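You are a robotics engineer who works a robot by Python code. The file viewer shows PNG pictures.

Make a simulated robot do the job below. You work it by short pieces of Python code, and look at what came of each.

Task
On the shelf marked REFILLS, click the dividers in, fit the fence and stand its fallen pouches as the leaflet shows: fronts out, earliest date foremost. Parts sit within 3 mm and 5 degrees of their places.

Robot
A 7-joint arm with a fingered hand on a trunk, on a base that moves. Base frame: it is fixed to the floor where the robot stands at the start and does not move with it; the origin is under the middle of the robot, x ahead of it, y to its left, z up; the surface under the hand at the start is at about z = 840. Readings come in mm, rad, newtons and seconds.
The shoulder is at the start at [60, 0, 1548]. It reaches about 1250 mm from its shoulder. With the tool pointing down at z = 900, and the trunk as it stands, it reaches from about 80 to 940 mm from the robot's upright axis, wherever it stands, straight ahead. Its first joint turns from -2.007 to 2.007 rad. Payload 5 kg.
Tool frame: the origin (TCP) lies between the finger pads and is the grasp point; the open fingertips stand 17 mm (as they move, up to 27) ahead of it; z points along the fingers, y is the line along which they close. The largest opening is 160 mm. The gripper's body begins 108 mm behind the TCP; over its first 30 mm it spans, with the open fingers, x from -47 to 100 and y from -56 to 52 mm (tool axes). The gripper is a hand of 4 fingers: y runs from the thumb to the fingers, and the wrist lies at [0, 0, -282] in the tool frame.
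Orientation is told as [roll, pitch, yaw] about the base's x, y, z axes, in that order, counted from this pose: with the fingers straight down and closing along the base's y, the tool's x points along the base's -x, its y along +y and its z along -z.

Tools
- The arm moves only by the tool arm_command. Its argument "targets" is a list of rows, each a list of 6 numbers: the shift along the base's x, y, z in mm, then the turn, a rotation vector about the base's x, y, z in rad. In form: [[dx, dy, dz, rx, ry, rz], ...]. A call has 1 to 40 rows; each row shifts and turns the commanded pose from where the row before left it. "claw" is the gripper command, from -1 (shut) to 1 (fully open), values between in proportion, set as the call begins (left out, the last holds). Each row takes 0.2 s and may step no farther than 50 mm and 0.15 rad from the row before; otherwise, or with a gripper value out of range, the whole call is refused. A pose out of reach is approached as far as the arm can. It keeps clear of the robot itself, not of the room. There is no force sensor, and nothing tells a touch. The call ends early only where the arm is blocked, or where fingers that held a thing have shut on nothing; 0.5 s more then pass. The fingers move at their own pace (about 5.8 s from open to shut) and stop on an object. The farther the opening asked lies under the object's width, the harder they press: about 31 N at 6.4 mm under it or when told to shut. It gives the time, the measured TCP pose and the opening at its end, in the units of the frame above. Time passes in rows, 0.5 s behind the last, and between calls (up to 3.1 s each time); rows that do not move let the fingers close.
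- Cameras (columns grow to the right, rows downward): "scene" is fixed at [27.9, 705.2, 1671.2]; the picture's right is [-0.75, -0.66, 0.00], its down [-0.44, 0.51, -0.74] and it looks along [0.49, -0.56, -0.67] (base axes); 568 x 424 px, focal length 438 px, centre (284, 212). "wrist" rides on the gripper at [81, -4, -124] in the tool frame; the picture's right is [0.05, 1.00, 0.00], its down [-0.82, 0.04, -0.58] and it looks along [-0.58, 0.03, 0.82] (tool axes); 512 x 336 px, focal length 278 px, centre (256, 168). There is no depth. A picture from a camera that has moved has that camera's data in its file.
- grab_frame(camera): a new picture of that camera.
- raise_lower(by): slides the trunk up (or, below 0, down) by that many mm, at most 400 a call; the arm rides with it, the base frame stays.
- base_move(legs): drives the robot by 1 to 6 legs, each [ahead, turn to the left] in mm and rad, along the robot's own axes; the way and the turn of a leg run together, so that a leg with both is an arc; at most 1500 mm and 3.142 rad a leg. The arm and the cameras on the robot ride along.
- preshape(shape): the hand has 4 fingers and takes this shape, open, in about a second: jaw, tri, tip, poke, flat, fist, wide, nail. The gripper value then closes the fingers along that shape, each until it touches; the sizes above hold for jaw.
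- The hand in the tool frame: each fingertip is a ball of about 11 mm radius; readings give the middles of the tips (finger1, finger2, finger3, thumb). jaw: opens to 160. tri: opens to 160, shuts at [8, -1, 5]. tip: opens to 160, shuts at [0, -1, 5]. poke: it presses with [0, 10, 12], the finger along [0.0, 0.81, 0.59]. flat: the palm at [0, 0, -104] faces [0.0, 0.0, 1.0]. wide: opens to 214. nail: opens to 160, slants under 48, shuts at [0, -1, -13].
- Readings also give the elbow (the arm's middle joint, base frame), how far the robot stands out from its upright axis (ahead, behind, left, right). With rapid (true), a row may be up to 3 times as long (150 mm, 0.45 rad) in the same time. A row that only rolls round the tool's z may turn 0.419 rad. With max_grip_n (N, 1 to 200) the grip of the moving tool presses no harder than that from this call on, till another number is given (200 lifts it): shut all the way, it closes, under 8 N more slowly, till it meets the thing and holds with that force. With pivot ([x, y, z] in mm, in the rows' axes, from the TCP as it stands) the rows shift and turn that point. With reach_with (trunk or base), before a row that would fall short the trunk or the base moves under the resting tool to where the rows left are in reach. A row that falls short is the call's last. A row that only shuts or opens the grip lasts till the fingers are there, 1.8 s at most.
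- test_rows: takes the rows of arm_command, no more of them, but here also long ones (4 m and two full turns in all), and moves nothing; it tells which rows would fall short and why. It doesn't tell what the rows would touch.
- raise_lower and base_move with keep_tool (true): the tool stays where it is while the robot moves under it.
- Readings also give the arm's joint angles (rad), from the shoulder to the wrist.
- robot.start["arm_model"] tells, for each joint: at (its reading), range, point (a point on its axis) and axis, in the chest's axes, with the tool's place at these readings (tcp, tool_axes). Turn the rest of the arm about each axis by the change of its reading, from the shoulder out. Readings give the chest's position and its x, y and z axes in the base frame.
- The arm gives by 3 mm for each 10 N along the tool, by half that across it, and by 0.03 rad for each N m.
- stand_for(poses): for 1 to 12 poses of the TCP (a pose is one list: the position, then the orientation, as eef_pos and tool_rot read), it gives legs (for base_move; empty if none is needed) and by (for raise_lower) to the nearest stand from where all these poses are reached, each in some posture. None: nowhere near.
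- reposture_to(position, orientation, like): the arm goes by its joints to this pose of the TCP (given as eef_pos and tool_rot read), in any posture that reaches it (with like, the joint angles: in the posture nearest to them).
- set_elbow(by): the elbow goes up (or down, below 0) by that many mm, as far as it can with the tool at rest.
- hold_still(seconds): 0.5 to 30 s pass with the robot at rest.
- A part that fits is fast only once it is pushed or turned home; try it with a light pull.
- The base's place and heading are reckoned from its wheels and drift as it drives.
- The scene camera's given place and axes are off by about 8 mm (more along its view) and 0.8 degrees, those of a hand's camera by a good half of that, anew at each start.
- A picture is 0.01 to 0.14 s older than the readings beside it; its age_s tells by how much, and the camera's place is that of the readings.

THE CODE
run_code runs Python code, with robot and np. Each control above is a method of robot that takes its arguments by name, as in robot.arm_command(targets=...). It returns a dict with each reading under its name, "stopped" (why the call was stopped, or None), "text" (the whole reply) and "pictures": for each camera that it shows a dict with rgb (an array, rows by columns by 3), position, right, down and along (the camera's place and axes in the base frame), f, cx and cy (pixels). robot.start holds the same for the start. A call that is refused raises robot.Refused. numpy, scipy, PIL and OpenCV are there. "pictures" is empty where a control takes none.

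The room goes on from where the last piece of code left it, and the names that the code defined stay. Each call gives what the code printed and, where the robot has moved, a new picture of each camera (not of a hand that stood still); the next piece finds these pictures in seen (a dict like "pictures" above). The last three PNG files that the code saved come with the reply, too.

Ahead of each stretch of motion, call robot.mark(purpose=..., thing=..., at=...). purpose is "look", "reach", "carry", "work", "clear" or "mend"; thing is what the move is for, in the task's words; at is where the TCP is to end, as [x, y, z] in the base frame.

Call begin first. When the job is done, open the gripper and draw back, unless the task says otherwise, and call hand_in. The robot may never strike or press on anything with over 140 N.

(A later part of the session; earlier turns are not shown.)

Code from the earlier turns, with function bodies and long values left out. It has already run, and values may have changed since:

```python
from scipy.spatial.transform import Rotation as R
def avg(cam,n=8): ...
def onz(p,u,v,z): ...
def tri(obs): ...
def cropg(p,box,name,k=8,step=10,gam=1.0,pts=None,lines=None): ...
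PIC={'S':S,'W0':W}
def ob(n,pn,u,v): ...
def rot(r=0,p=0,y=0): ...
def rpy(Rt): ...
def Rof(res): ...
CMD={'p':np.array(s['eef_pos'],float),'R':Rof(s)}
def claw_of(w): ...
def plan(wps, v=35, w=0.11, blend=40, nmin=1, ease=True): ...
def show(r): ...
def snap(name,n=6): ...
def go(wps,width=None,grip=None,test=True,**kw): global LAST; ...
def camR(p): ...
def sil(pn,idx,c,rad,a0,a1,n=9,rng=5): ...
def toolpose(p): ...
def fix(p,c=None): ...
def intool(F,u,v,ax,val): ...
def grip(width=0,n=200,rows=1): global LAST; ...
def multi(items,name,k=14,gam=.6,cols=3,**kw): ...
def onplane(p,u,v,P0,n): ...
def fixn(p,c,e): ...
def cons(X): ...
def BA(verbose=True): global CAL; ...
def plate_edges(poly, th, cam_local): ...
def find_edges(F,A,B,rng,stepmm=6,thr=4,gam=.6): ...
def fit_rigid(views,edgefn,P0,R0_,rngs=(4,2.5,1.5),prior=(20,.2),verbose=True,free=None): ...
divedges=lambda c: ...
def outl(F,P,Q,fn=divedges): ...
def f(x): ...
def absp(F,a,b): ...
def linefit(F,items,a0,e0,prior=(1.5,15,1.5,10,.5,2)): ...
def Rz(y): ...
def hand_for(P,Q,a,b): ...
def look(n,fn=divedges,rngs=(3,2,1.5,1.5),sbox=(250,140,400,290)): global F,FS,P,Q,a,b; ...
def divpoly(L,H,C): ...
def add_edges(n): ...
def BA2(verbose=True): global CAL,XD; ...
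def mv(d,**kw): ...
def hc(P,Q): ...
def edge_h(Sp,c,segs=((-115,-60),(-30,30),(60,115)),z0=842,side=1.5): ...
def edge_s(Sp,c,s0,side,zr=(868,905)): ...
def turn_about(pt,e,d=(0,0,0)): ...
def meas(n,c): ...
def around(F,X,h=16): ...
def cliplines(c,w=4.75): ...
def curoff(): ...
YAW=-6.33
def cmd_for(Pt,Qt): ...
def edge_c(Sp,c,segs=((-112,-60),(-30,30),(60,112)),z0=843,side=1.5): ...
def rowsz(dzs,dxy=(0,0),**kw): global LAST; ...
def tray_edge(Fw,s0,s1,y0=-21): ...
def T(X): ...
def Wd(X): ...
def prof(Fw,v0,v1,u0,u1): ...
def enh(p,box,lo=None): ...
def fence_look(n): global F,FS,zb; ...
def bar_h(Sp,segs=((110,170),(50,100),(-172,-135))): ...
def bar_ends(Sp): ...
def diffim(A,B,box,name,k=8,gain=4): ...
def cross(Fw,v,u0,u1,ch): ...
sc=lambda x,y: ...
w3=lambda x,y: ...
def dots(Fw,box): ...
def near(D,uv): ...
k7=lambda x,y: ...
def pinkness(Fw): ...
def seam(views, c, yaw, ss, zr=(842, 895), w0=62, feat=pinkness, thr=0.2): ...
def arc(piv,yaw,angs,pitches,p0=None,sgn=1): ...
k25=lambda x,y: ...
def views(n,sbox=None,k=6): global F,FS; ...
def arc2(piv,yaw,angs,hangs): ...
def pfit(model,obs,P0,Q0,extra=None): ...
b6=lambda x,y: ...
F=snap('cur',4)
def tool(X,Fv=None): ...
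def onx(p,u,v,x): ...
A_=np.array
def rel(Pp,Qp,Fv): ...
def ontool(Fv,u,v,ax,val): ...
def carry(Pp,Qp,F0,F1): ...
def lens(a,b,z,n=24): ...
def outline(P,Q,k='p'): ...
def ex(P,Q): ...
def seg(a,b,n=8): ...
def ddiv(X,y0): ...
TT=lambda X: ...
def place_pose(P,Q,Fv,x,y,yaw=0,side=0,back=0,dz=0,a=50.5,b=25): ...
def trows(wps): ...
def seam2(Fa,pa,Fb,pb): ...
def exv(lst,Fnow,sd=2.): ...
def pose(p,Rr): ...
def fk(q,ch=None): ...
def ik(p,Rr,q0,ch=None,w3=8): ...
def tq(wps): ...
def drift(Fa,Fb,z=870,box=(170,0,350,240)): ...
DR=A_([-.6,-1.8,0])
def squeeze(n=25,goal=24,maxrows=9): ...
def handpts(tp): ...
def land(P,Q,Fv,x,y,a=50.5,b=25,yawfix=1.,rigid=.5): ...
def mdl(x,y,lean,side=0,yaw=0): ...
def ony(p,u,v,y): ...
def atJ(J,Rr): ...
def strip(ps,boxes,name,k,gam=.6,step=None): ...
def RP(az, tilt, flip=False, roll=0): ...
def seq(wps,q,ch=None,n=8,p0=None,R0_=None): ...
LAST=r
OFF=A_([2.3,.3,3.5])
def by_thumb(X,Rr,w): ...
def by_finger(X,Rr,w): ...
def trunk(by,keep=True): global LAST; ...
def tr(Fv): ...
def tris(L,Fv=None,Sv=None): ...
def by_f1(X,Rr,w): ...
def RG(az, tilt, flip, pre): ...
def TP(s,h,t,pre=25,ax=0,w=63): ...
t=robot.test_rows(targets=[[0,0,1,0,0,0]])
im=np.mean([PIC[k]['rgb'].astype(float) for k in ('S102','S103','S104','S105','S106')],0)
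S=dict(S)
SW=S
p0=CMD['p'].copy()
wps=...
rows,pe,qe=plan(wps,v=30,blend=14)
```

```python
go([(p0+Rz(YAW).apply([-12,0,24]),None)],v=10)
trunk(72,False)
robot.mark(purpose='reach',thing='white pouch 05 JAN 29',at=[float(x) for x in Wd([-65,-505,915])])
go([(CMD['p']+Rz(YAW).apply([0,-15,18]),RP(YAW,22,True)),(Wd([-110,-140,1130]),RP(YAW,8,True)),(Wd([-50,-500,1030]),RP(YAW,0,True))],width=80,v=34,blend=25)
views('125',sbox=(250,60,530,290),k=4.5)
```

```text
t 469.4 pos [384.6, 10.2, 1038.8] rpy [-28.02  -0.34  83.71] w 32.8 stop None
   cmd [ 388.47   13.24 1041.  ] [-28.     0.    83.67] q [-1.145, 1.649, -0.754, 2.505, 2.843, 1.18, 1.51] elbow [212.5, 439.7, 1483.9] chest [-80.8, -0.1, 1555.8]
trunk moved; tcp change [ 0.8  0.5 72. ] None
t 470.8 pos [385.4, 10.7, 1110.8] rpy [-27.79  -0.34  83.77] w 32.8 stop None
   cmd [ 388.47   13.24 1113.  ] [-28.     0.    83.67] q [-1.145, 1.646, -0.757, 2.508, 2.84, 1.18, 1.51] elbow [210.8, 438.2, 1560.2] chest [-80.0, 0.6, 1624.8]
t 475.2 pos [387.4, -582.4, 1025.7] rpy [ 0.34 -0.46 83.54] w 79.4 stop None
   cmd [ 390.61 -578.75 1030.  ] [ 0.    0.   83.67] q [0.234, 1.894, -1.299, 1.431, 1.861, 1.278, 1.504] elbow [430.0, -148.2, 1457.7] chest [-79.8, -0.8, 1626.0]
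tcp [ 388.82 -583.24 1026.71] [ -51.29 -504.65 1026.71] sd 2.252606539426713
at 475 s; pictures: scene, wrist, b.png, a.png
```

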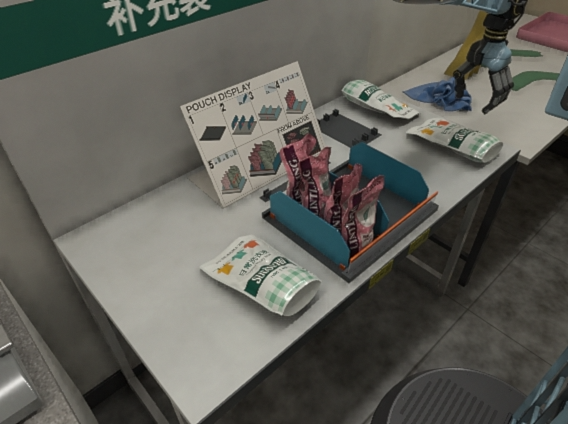

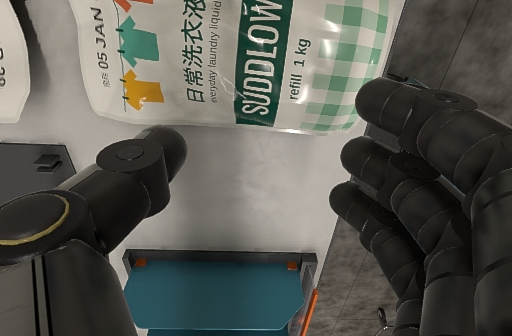

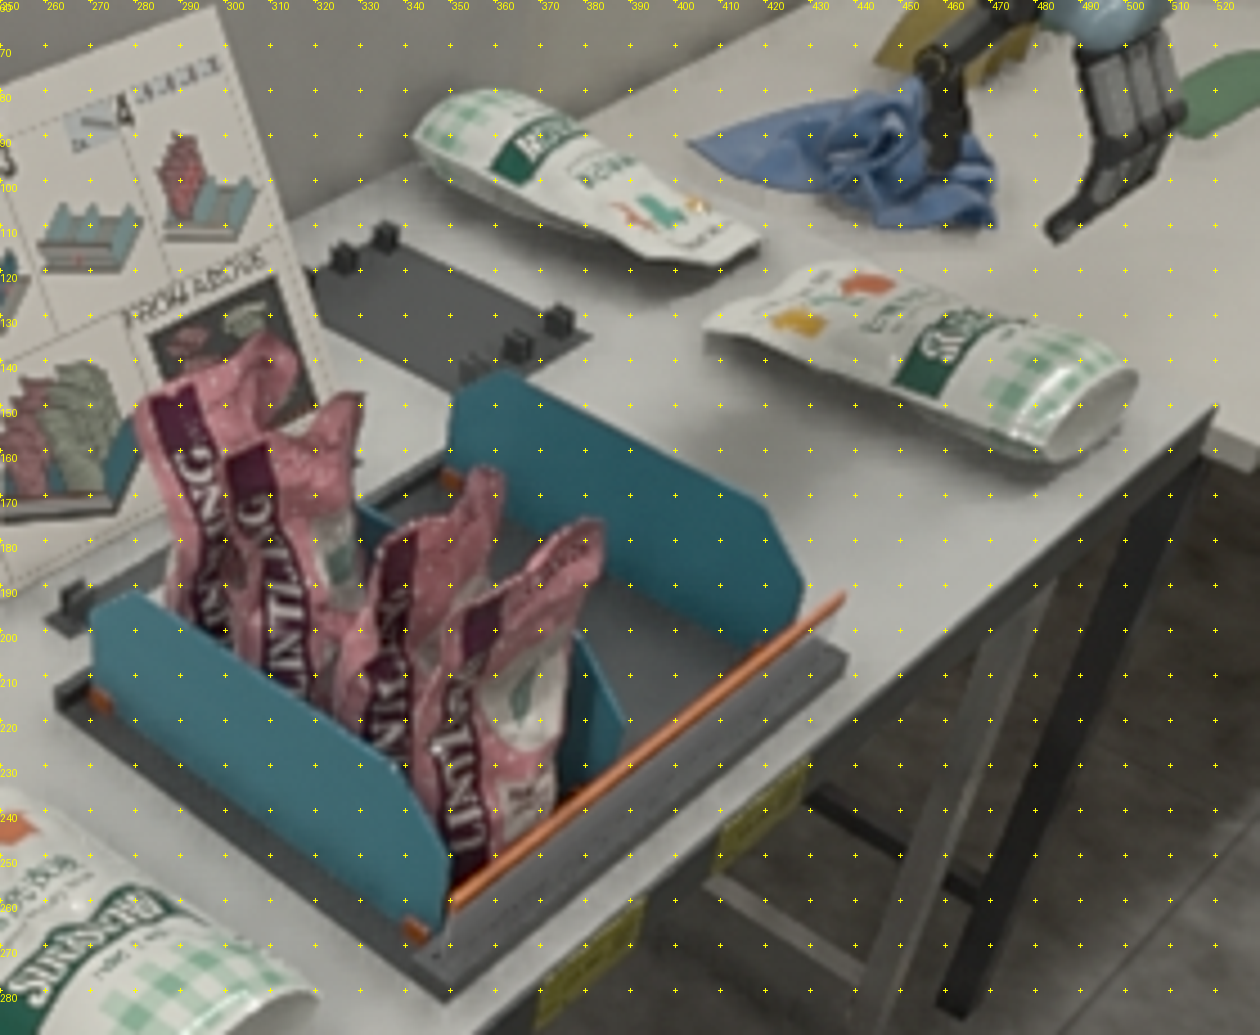

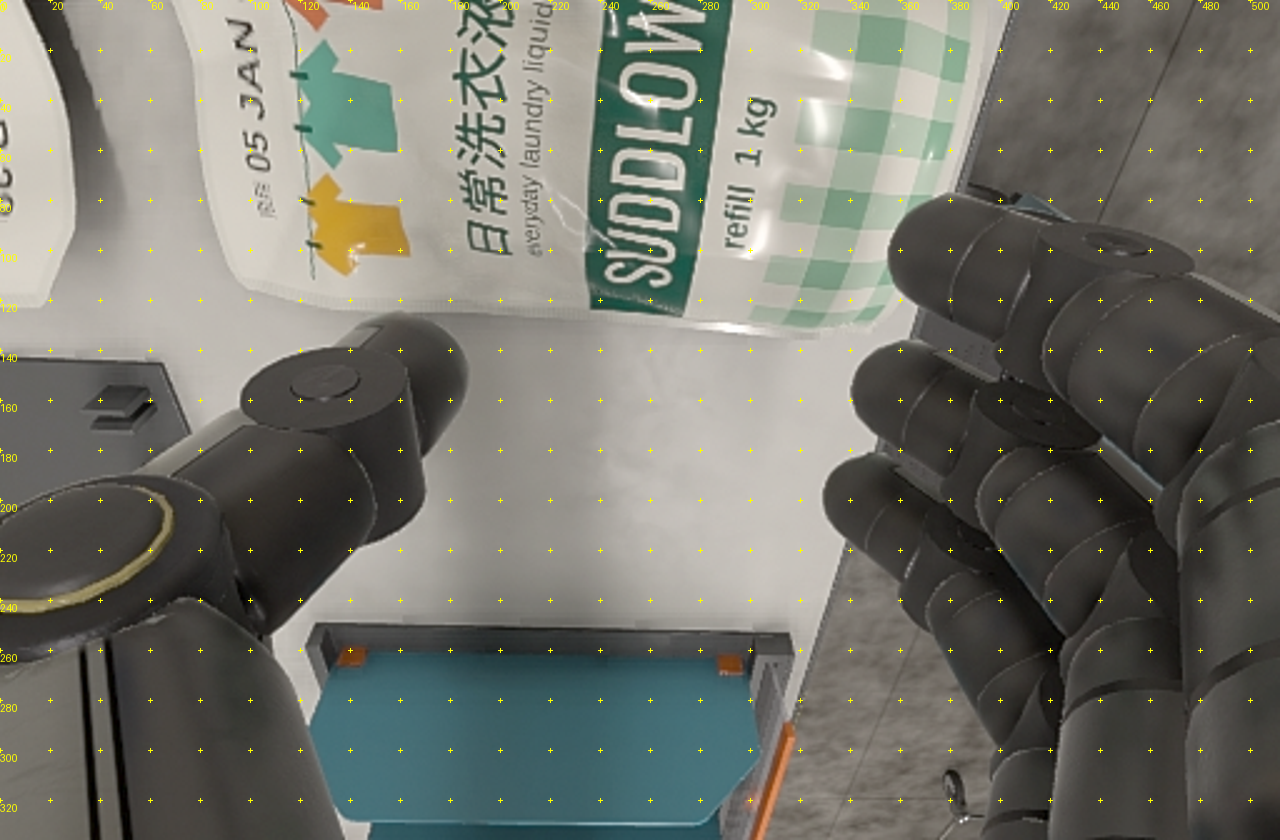

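```python
FS=fix(avg('scene',8))
o=tris([('TL',(98,116),(406,132.5)),('BL',(350,130),(481,159.5)),('g1',(236,123),(448.5,145.2)),('g2',(273,126),(458,148.5)),('y',(143,90),(427.5,131.5)),('t',(138,45),(433,126.7)),('S',(255,109),(456,139)),('tray',(316,253),(437.5,203))])
cropg(FS,(395,105,525,180),'b.png',10,gam=1,step=10,lines=[[Wd([-188,-300,840]),Wd([-188,-648,840]),Wd([300,-648,840])]],pts=[Wd([-105,-510,z]) for z in (900,910,920)]+[Wd([0,-515,z]) for z in (885,895,905)])
cropg(tr(F),(60,0,460,280),'a.png',3,gam=.8,step=20,lines=[[Wd([-188,-200,840]),Wd([-188,-648,840])]],pts=[Wd([-105,-510,z]) for z in (900,910,920)]+[Wd([0,-515,z]) for z in (885,895,905)])
```

```text
TL [ 567.1 -538.7  857.2] T [ 121.  -440.7  857.2] [array([ 1.6, -0.4]), array([-0.3, -0.4])] tool [ -61.  -172.8  169. ]
BL [ 297.2 -513.6  879. ] T [-150.  -445.6  879. ] [array([-0.7,  0.2]), array([0.3, 0. ])] tool [-55.8  98.3 148.8]
g1 [ 413.8 -529.2  875.3] T [ -32.4 -448.2  875.3] [array([ 2.8, -0.9]), array([-0.9, -0.4])] tool [-53.4 -19.3 151.7]
g2 [ 377.8 -524.3  879.3] T [ -68.8 -447.3  879.3] [array([ 0.4, -0.1]), array([-0.1, -0. ])] tool [-54.2  17.  148. ]
y [ 504.5 -568.6  871. ] T [  62.1 -477.3  871. ] [array([ 1. , -0.3]), array([-0.2, -0.2])] tool [ -24.4 -113.9  155.3]
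t [ 501.1 -608.9  869.6] T [  63.1 -517.8  869.6] [array([-2.9,  0.7]), array([0.6, 0.4])] tool [  16.1 -115.   156.3]
S [ 397.4 -549.9  893. ] T [ -46.4 -470.6  893. ] [array([-1.9,  0.6]), array([0.6, 0.2])] tool [-31.1  -5.2 133.9]
tray [ 314.6 -272.9  851.7] T [-159.3 -204.3  851.7] [array([-1.6,  0.4]), array([0.9, 0.3])] tool [-296.8  107.8  178.2]
at 475 s; pictures: b.png, a.png
```

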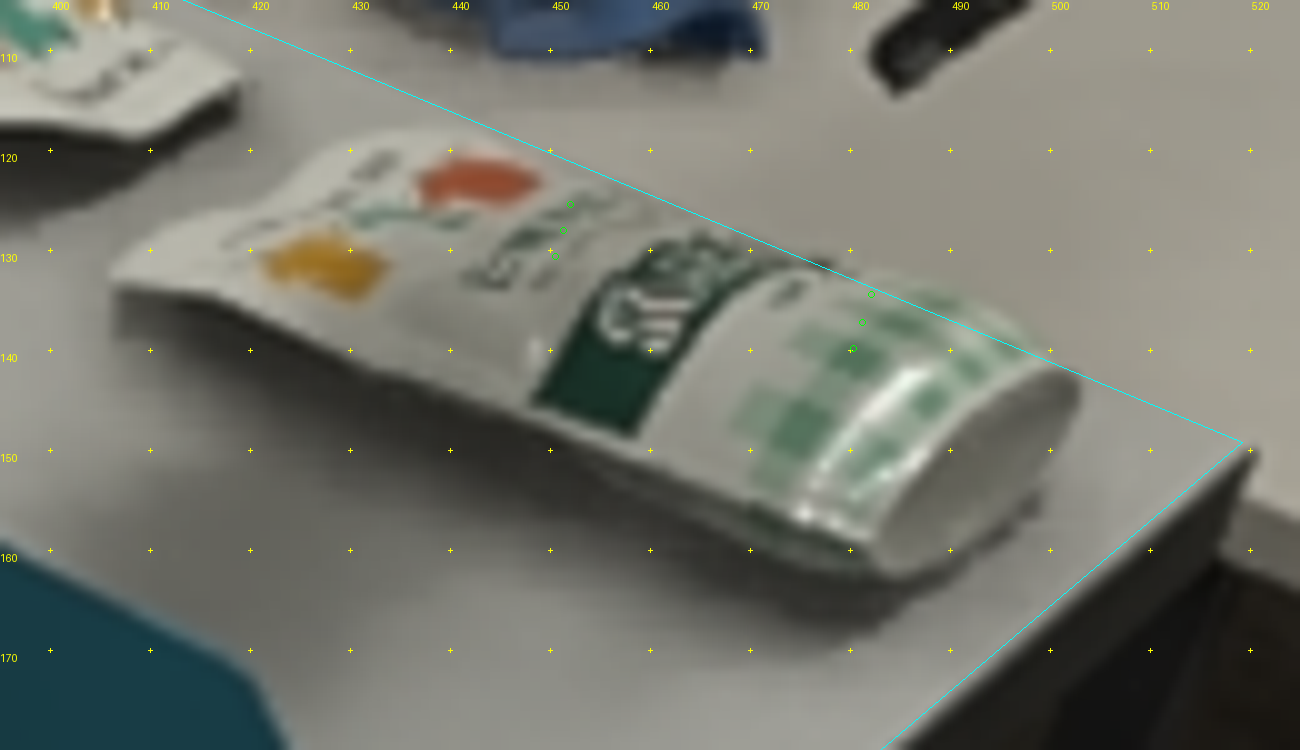

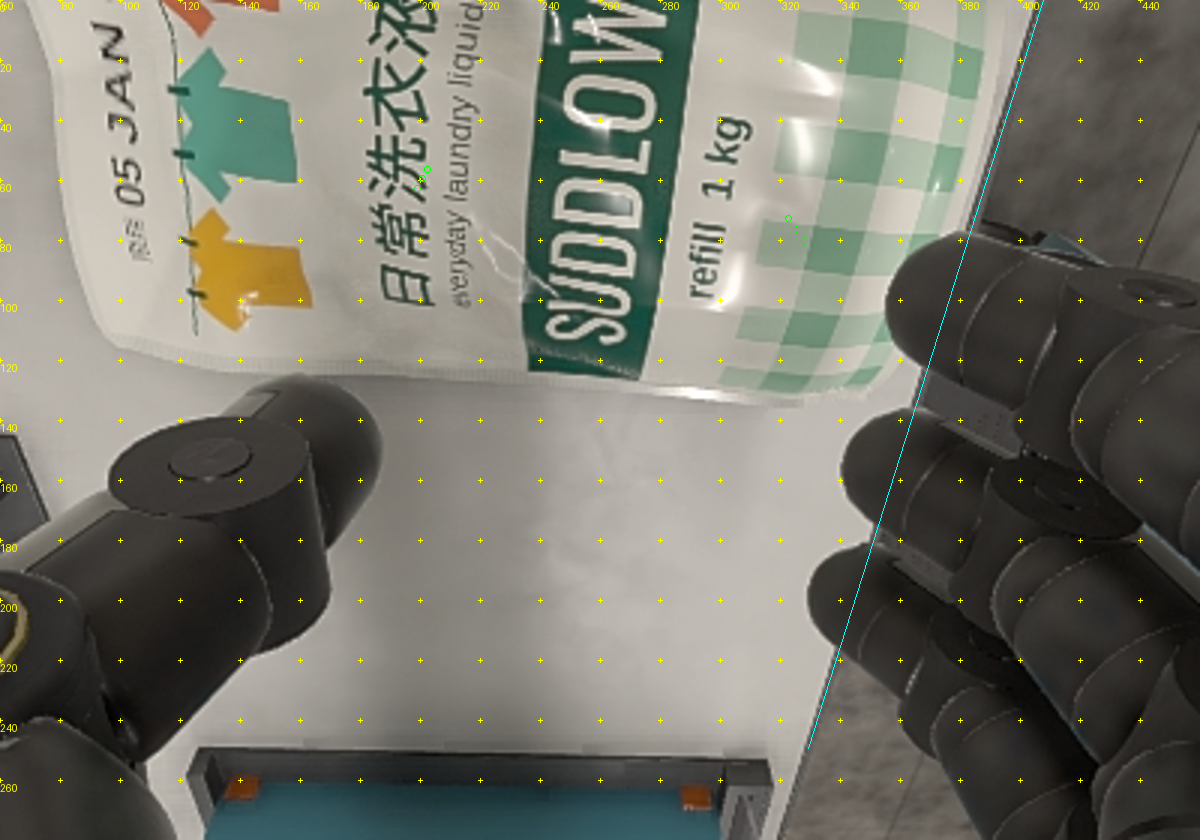

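```python
def TW(c,a,t=-10): return (Wd(c)+DR+OFF,RP(YAW+a,t,True))
tw=[TW([-60-16*k/4,-516+46*k/4,908],-2+182*k/4) for k in range(5)]
Rp=RP(YAW,58)
print(tq([(tw[0][0]+[0,0,30],tw[0][1])]+tw+[(tw[-1][0]+[0,0,35],None),(Wd([-275,-470,900]),Rp),(Wd([-270,-470,858]),Rp),(Wd([-211,-470,858]),Rp)]))
go([(tw[0][0]+[0,0,30],tw[0][1]),tw[0]],width=80,v=16,blend=10)
Fa=fix(snap('W126a',1));print(Fa['tcp']-CMD['p']+OFF)
robot.mark(purpose='work',thing='white pouch 05 JAN 29',at=[float(x) for x in tw[-1][0]])
go(tw[1:3],v=16,w=.12)
views('126',sbox=(370,60,540,200),k=7)
strip([Fa,F],(0,0,512,336),'a.png',1.4);print(F['tcp']-CMD['p']+OFF,F['tips'])
```

```text
ok
t 477.6 pos [378.1, -599.9, 914.6] rpy [10.43 -0.17 81.93] w 78.1 stop None
   cmd [ 380.61 -595.05  911.5 ] [10.    0.   81.67] q [0.435, 1.88, -1.04, 1.058, 1.391, 1.007, 1.817] elbow [387.5, -231.6, 1452.4] chest [-82.1, 0.5, 1625.4]
[-0.58 -4.8   6.38]
t 481.1 pos [373.9, -576.6, 914.7] rpy [ 10.43  -0.17 172.  ] w 80.2 stop None
   cmd [ 375.19 -571.31  911.5 ] [ 10.     0.   172.67] q [0.321, 1.775, -0.867, 1.391, 1.714, 0.67, -0.138] elbow [428.3, -183.5, 1498.1] chest [-81.1, 0.1, 1627.2]
tcp [ 374.36 -575.07  913.69] [ -66.56 -498.13  913.69] sd 2.7710571171918246
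[ 1.46 -3.45  5.69] [[ 30.4  50.6   6.6]
 [  0.3  51.    5.7]
 [-30.6  50.9   6.8]
 [  0.5 -52.3   3.3]]
at 481 s; pictures: scene, wrist, b.png, a.png
```

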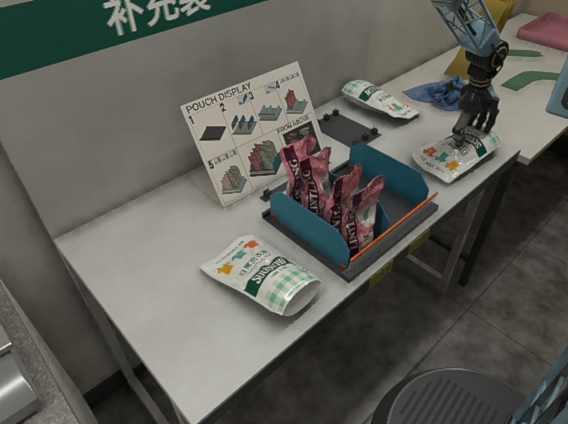

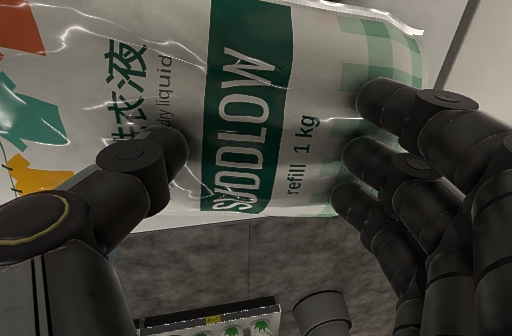

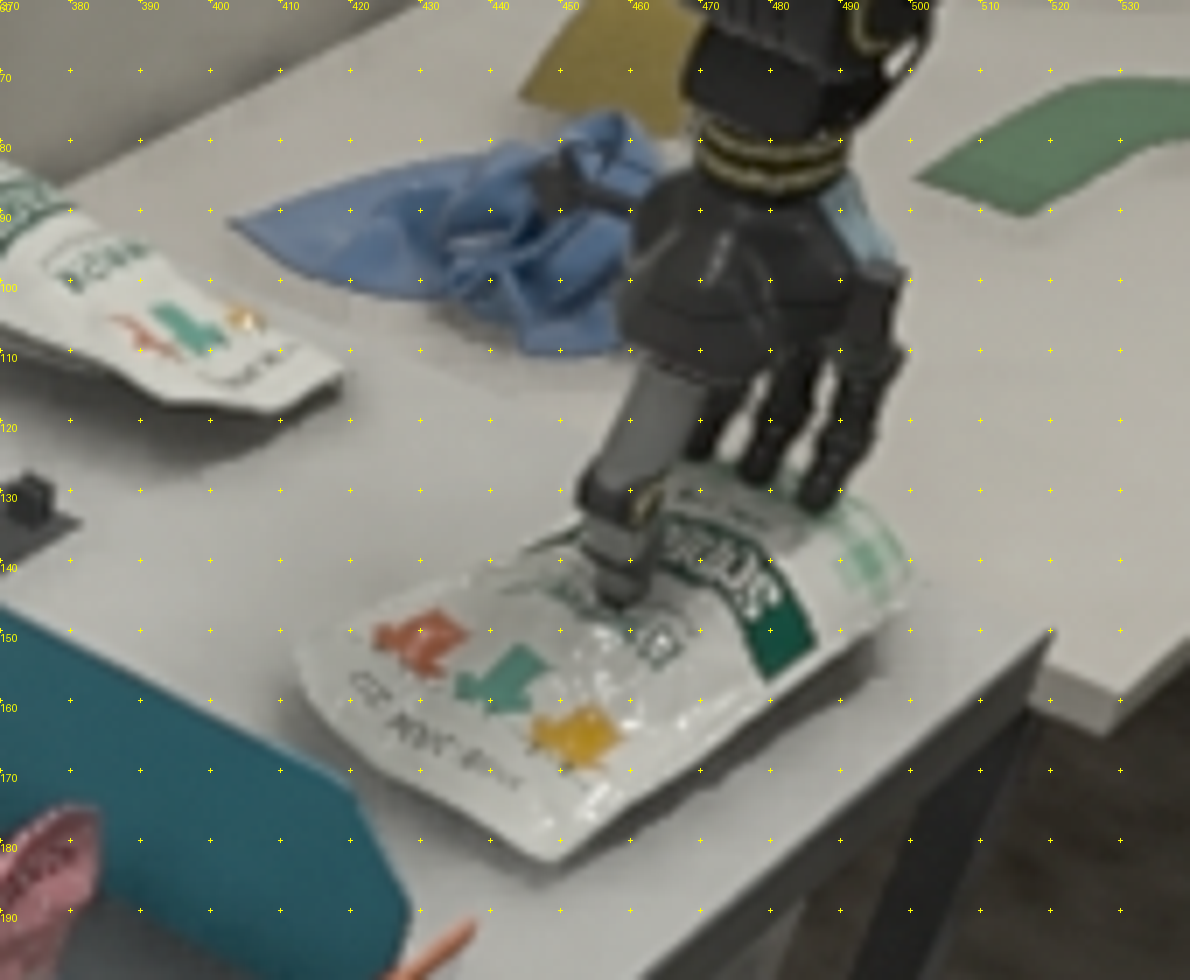

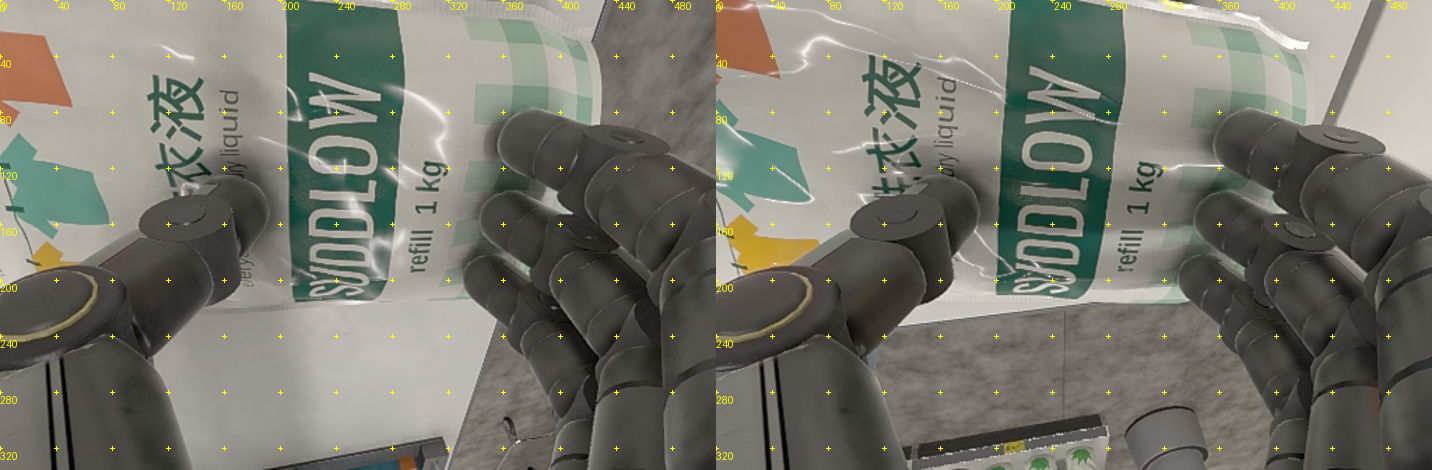

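```python
go([TW([-73,-481,908],138),TW([-79,-468,908],186)],v=16,w=.12)
views('127',sbox=(400,70,568,210),k=7)
print(F['tcp']-CMD['p']+OFF,F['tips'])
```

```text
t 484.9 pos [364.6, -549.6, 913.9] rpy [ 10.37  -0.23 -91.21] w 80.2 stop None
   cmd [ 367.02 -545.25  911.5 ] [ 10.     0.   -90.33] q [0.309, 1.888, -1.012, 1.454, 2.07, 1.073, -2.021] elbow [412.4, -174.3, 1447.8] chest [-80.9, 0.4, 1626.4]
tcp [ 365.28 -547.58  913.8 ] [ -78.62 -471.81  913.8 ] sd 0.7890475320944573
[ 0.56 -2.03  5.8 ] [[ 30.4  50.6   6.6]
 [ -0.7  50.2   6.1]
 [-30.   50.5   6. ]
 [  0.5 -52.3   3.3]]
at 485 s; pictures: scene, wrist, b.png, a.png
```

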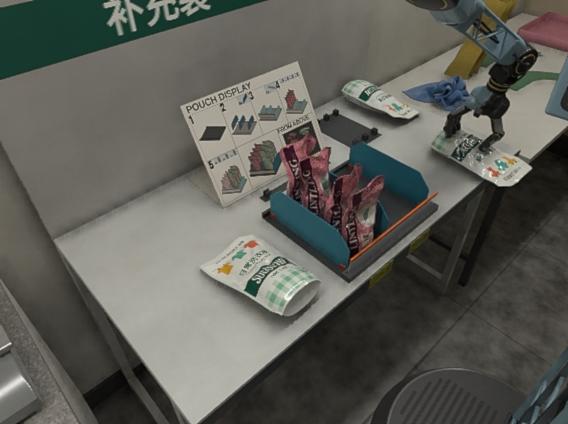

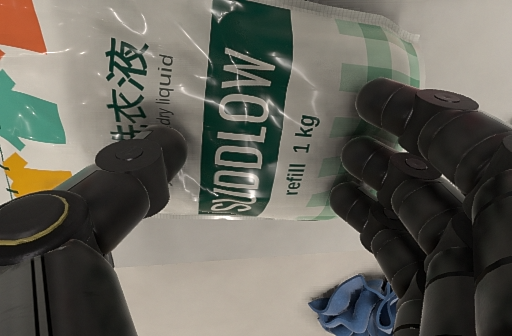

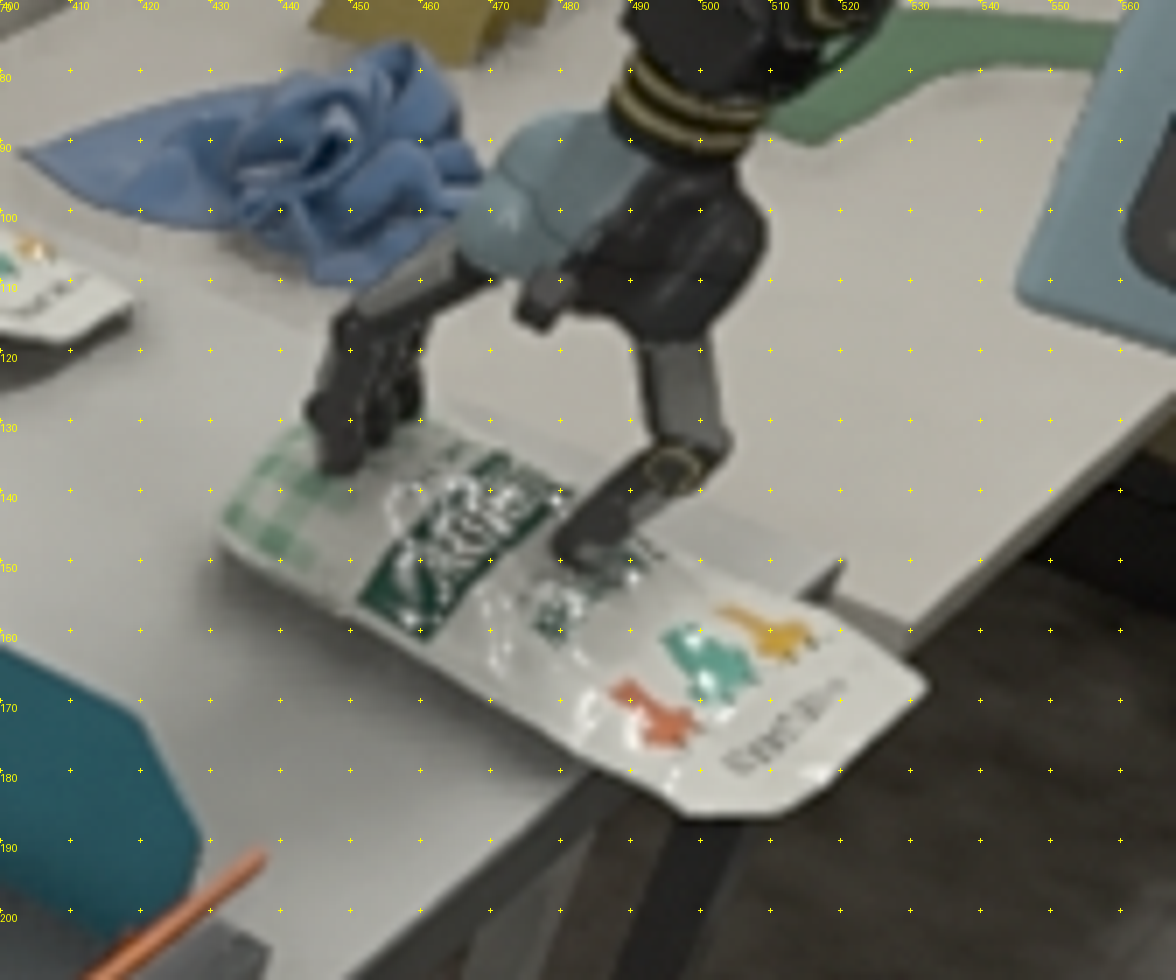

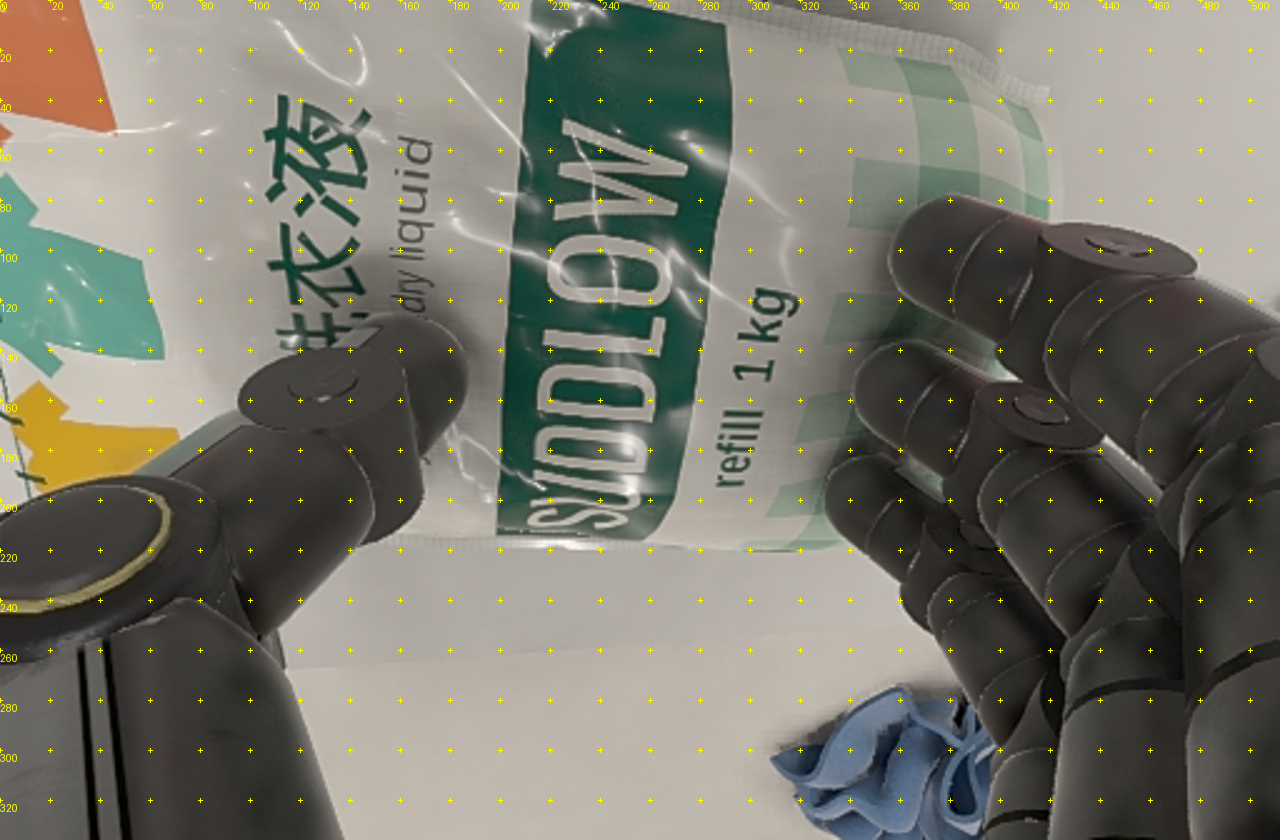

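```python
for n,uv in [('TL',(533,168.5)),('CL',(497.5,186.5)),('cut',(512,186.5))]: print(n,T(onz(FS,*uv,848)),T(onz(FS,*uv,858)))
q=A_(LAST['joint angles']);ch=A_(LAST['chest position'])
pu=CMD['p']+Rz(YAW).apply([-25,0,75])
qa,e=ik(pu,CMD['R'],q,ch);print(qa,e)
pp=Wd([-290,-472,950])
for q3 in (-.4,-.1,.2):
    qb,e=ik(pp,Rp,A_([1.2,1.6,q3,1.6,-1.3,-1.1,.1]),ch);print(qb,e)
    for t in np.linspace(0,1,9):
        pts,M=fk(qa+t*(qb-qa),ch);print(round(t,2),T(pts[-1]).round(),M.apply([0,0,1]).round(2),M.apply([0,1,0]).round(2),'wrist',pts[5].round())
```

```text
TL [-269.17 -563.11  848.  ] [-272.56 -547.25  858.  ]
CL [-236.29 -400.41  848.  ] [-240.09 -386.52  858.  ]
cut [-265.82 -431.2   848.  ] [-269.25 -416.93  858.  ]
[ 0.29  1.77 -1.01  1.62  2.    1.12 -2.12] 0.000928787494840339
[ 1.3   1.69 -0.39  1.61 -1.17 -1.44  0.  ] 0.0017672586063756752
0.0 [-102. -469.  986.] [ 0.17 -0.   -0.98] [ 0.98 -0.01  0.17] wrist [ 293. -542. 1264.]
0.12 [-275. -515.  962.] [-0.23 -0.04 -0.97] [ 0.96 -0.19 -0.22] wrist [ 230. -556. 1236.]
0.25 [-409. -562.  970.] [-0.51 -0.14 -0.85] [ 0.85 -0.26 -0.46] wrist [ 170. -562. 1210.]
0.38 [-486. -614.  977.] [-0.6  -0.3  -0.74] [ 0.8  -0.26 -0.54] wrist [ 114. -560. 1186.]
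0.5 [-504. -658.  960.] [-0.5  -0.47 -0.72] [ 0.86 -0.18 -0.48] wrist [  64. -553. 1164.]
0.62 [-474. -671.  923.] [-0.24 -0.57 -0.78] [ 0.96 -0.04 -0.27] wrist [  19. -541. 1144.]
0.75 [-411. -639.  890.] [ 0.13 -0.53 -0.84] [0.99 0.09 0.1 ] wrist [ -20. -527. 1126.]
0.88 [-340. -565.  893.] [ 0.53 -0.35 -0.77] [0.84 0.11 0.52] wrist [ -53. -513. 1111.]
1.0 [-290. -472.  950.] [ 0.84 -0.09 -0.53] [ 0.53 -0.06  0.85] wrist [ -82. -498. 1099.]
[ 1.58  1.62 -0.11  1.61 -1.43 -1.13 -0.08] 0.00138024986352442
0.0 [-102. -469.  986.] [ 0.17 -0.   -0.98] [ 0.98 -0.01  0.17] wrist [ 293. -542. 1264.]
0.12 [-287. -492.  951.] [-0.21  0.04 -0.98] [ 0.96 -0.19 -0.21] wrist [ 215. -556. 1226.]
0.25 [-430. -511.  944.] [-0.48  0.03 -0.88] [ 0.85 -0.24 -0.47] wrist [ 146. -556. 1192.]
0.38 [-517. -539.  934.] [-0.58 -0.06 -0.81] [ 0.8  -0.21 -0.56] wrist [  86. -547. 1163.]
0.5 [-544. -566.  903.] [-0.51 -0.2  -0.83] [ 0.86 -0.15 -0.49] wrist [  37. -534. 1138.]
0.62 [-515. -578.  862.] [-0.28 -0.3  -0.91] [ 0.96 -0.08 -0.27] wrist [  -2. -520. 1119.]
0.75 [-442. -563.  841.] [ 0.1  -0.32 -0.94] [ 0.99 -0.01  0.1 ] wrist [ -33. -508. 1106.]
0.88 [-354. -525.  868.] [ 0.51 -0.25 -0.82] [0.85 0.01 0.53] wrist [ -59. -500. 1100.]
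1.0 [-290. -472.  950.] [ 0.84 -0.09 -0.53] [ 0.53 -0.06  0.85] wrist [ -82. -498. 1099.]
[ 1.87  1.63  0.18  1.61 -1.71 -0.82 -0.08] 0.002633691121132019
0.0 [-102. -469.  986.] [ 0.17 -0.   -0.98] [ 0.98 -0.01  0.17] wrist [ 293. -542. 1264.]
0.12 [-304. -466.  938.] [-0.2   0.12 -0.97] [ 0.95 -0.2  -0.22] wrist [ 198. -552. 1212.]
0.25 [-454. -452.  920.] [-0.44  0.2  -0.87] [ 0.85 -0.22 -0.48] wrist [ 118. -543. 1167.]
0.38 [-544. -448.  898.] [-0.54  0.18 -0.82] [ 0.81 -0.17 -0.56] wrist [  57. -523. 1130.]
0.5 [-570. -453.  856.] [-0.48  0.09 -0.87] [ 0.87 -0.12 -0.49] wrist [  13. -501. 1102.]
0.62 [-533. -461.  812.] [-0.25 -0.01 -0.97] [ 0.96 -0.1  -0.24] wrist [ -16. -484. 1085.]
0.75 [-448. -468.  800.] [ 0.13 -0.09 -0.99] [ 0.99 -0.09  0.13] wrist [ -37. -477. 1078.]
0.88 [-352. -474.  847.] [ 0.53 -0.13 -0.84] [ 0.84 -0.09  0.54] wrist [ -57. -482. 1083.]
1.0 [-290. -472.  950.] [ 0.84 -0.09 -0.53] [ 0.53 -0.06  0.85] wrist [ -82. -498. 1099.]
at 485 s; pictures: none, as the robot has not moved
```

```python
Rp=RP(YAW+2,58)
app=[(CMD['p']+Rz(YAW).apply([-4,0,34]),None),(Wd([-190,-478,945]),RP(YAW+3,30)),(Wd([-292,-484,900]),Rp),(Wd([-286,-484,856])+DR,Rp)]
rest=[(Wd([-211,-482,858]),Rp),(Wd([-195,-482,950]),RP(YAW,45)),(Wd([-60,-478,1060]),RP(YAW,10)),(Wd([-20,-400,1200]),RP(YAW-40,0)),(Wd([10,-250,1210]),RP(YAW-140,0)),(Wd([80,-75,1200]),RP(YAW,20,True)),(Wd([90,-75,1065]),RP(YAW,25,True))]
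trows(app+rest);
```

```text
would fall short: row 4, 5 (row 4: the arm would meet the robot's body; short by 45.0 mm and 0.0 rad; another posture of the arm reaches the last pose; with reach_with the robot looks for a place from which the rows are in reach)
fingertips at the last pose, as now bent (base frame): [[527.0, -200.0, 1036.0], [531.0, -170.0, 1036.0], [534.0, -140.0, 1037.0], [622.0, -180.0, 1081.0]]
at 485 s; pictures: scene, wrist
```

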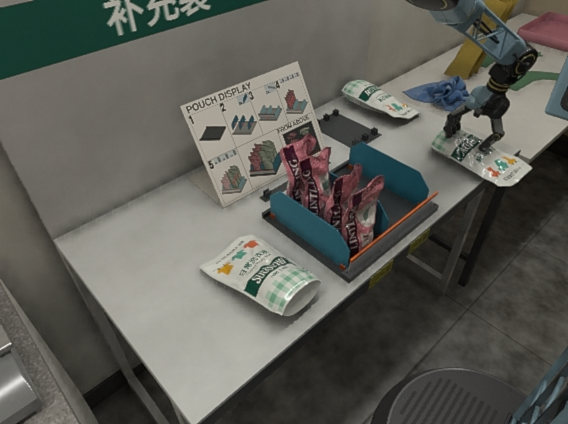

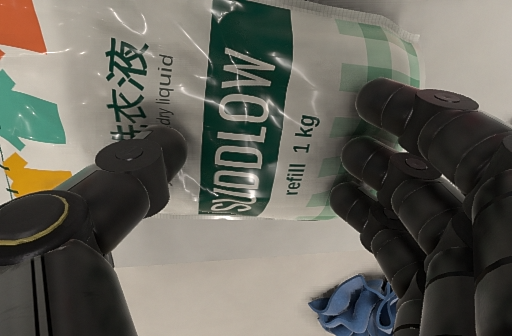

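```python
pu=CMD['p']+Rz(YAW).apply([-10,0,60]);qa,e=ik(pu,CMD['R'],q,ch)
for q3 in (-.3,0):
  qe_,e=ik(pu,CMD['R'],A_([1,1.5,q3,1.6,.5,.3,-1.3]),ch);print('in plane',qe_,fk(qe_,ch)[0][3],fk(qa,ch)[0][3])
def dirR(d,Rref):
    z=Rref.apply([0,0,1]);d=A_(d,float)/np.linalg.norm(d);ax=np.cross(z,d);return R.from_rotvec(ax/np.linalg.norm(ax)*np.arccos(z@d))*Rref
for qs,nm in ((qa,'direct'),(qe_,'after elbow')):
  for pm,d in ((Wd([-200,-478,975]),[.3,-.3,-.9]),(Wd([-240,-478,975]),[.55,-.2,-.8])):
    Rm=dirR(d,CMD['R']);qb,e=ik(pm,Rm,A_([1.1,1.5,-.1,1.7,-.8,-.4,-.3]),ch);print(nm,qb,e)
    for t in np.linspace(0,1,6):
        pts,M=fk(qs+t*(qb-qs),ch);print('  ',round(t,2),T(pts[-1]).round(),M.apply([0,0,1]).round(2))
```

```text
in plane [ 0.81  1.39 -0.28  1.57  1.42  0.41 -2.22] [ 314.31 -368.1  1677.02] [ 430.75 -172.18 1495.96]
in plane [ 1.06  1.36  0.04  1.57  0.73  0.17 -1.77] [ 223.64 -431.87 1689.96] [ 430.75 -172.18 1495.96]
direct [ 1.08  1.36 -0.11  1.9  -0.43 -0.59 -0.63] 0.005760997472568634
   0.0 [ -87. -469.  971.] [ 0.17 -0.   -0.98]
   0.2 [-274. -472.  947.] [-0.22  0.04 -0.97]
   0.4 [-388. -471.  951.] [-0.45  0.01 -0.89]
   0.6 [-411. -485.  946.] [-0.44 -0.12 -0.89]
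   0.8 [-340. -496.  938.] [-0.18 -0.27 -0.95]
   1.0 [-200. -478.  975.] [ 0.3 -0.3 -0.9]
direct [ 1.33  1.41 -0.1   1.86 -0.94 -0.79 -0.4 ] 0.002174435990427139
   0.0 [ -87. -469.  971.] [ 0.17 -0.   -0.98]
   0.2 [-322. -486.  947.] [-0.3   0.05 -0.95]
   0.4 [-460. -498.  952.] [-0.53 -0.01 -0.85]
   0.6 [-480. -521.  931.] [-0.44 -0.17 -0.88]
   0.8 [-387. -522.  911.] [-0.03 -0.27 -0.96]
   1.0 [-240. -478.  975.] [ 0.55 -0.2  -0.81]
after elbow [ 1.08  1.36 -0.11  1.9  -0.43 -0.59 -0.63] 0.005760997472568634
   0.0 [ -87. -469.  972.] [ 0.17 -0.   -0.98]
   0.2 [-142. -489.  961.] [ 0.08 -0.11 -0.99]
   0.4 [-178. -505.  959.] [ 0.05 -0.21 -0.98]
   0.6 [-197. -512.  962.] [ 0.09 -0.29 -0.95]
   0.8 [-203. -504.  967.] [ 0.18 -0.32 -0.93]
   1.0 [-200. -478.  975.] [ 0.3 -0.3 -0.9]
after elbow [ 1.33  1.41 -0.1   1.86 -0.94 -0.79 -0.4 ] 0.002174435990427139
   0.0 [ -87. -469.  972.] [ 0.17 -0.   -0.98]
   0.2 [-165. -515.  957.] [ 0.08 -0.15 -0.99]
   0.4 [-213. -548.  953.] [ 0.09 -0.27 -0.96]
   0.6 [-235. -556.  954.] [ 0.19 -0.34 -0.92]
   0.8 [-240. -533.  960.] [ 0.36 -0.32 -0.87]
   1.0 [-240. -478.  975.] [ 0.55 -0.2  -0.81]
at 485 s; pictures: none, as the robot has not moved
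```

```python
robot.mark(purpose='reach',thing='white pouch 05 JAN 29',at=[float(x) for x in Wd([-211,-482,858])])
go([(CMD['p']+Rz(YAW).apply([-2,0,25]),None),(CMD['p']+Rz(YAW).apply([-20,0,55]),None)],width=62,v=16,blend=12)
r=robot.set_elbow(by=230);LAST=r;show(r)
pm=Wd([-200,-478,965]);Rm=dirR([.3,-.3,-.9],CMD['R'])
app=[(pm,Rm),(Wd([-296,-484,905]),Rp),(Wd([-290,-484,856])+DR,Rp)]
rows,_,_=plan(app,v=24,w=.13,blend=18);print(robot.test_rows(targets=rows)['text'])
trows(app+rest);
```

```text
t 486.7 pos [344.7, -545.6, 965.7] rpy [ 10.26  -0.23 -90.3 ] w 61.9 stop None
   cmd [ 347.14 -543.05  966.5 ] [ 10.     0.   -90.33] q [0.286, 1.829, -1.035, 1.581, 2.054, 1.138, -2.096] elbow [426.5, -173.7, 1479.9] chest [-80.1, -0.3, 1627.9]
t 489.6 pos [343.8, -546.0, 964.9] rpy [ 10.26  -0.34 -90.3 ] w 62.0 stop None
   cmd [ 347.14 -543.05  966.5 ] [ 10.     0.   -90.33] q [0.969, 1.37, -0.099, 1.583, 1.25, 0.255, -2.206] elbow [256.7, -412.7, 1684.3] chest [-81.5, -0.6, 1627.4]
every row is in reach
fingertips at the last pose, as now bent (base frame): [[180.0, -513.0, 886.0], [177.0, -543.0, 886.0], [175.0, -573.0, 886.0], [131.0, -540.0, 815.0]]
every row is in reach
fingertips at the last pose, as now bent (base frame): [[535.0, -201.0, 1040.0], [538.0, -171.0, 1040.0], [541.0, -141.0, 1040.0], [614.0, -179.0, 1077.0]]
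at 490 s; pictures: scene, wrist
```

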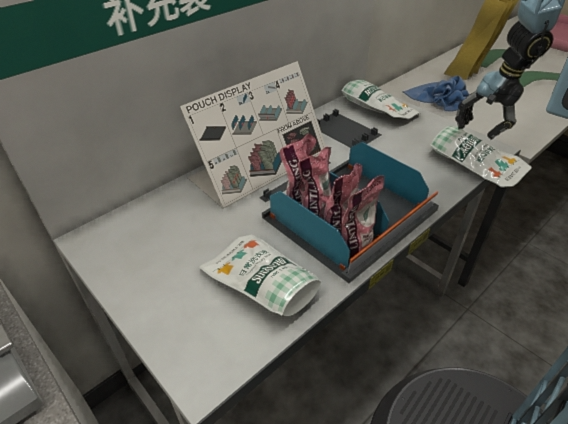

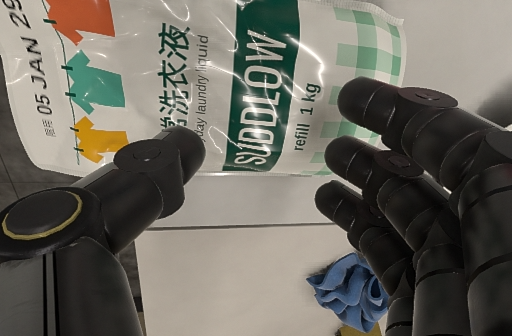

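```python
go(app,width=62,v=24,w=.13,blend=18)
views('128',sbox=(400,70,568,230),k=7)
```

```text
t 496.1 pos [151.0, -540.5, 853.6] rpy [ 58.04  -0.34 -94.31] w 61.9 stop None
   cmd [ 153.24 -538.19  856.  ] [ 58.    -0.   -94.33] q [1.553, 1.831, -0.162, 1.304, -1.442, -1.168, 0.021] elbow [-21.4, -470.5, 1457.7] chest [-81.5, -0.6, 1627.7]
tcp [ 150.92 -539.84  853.14] [-292.52 -487.75  853.14] sd 1.21850993083826
at 496 s; pictures: scene, wrist, b.png, a.png
```

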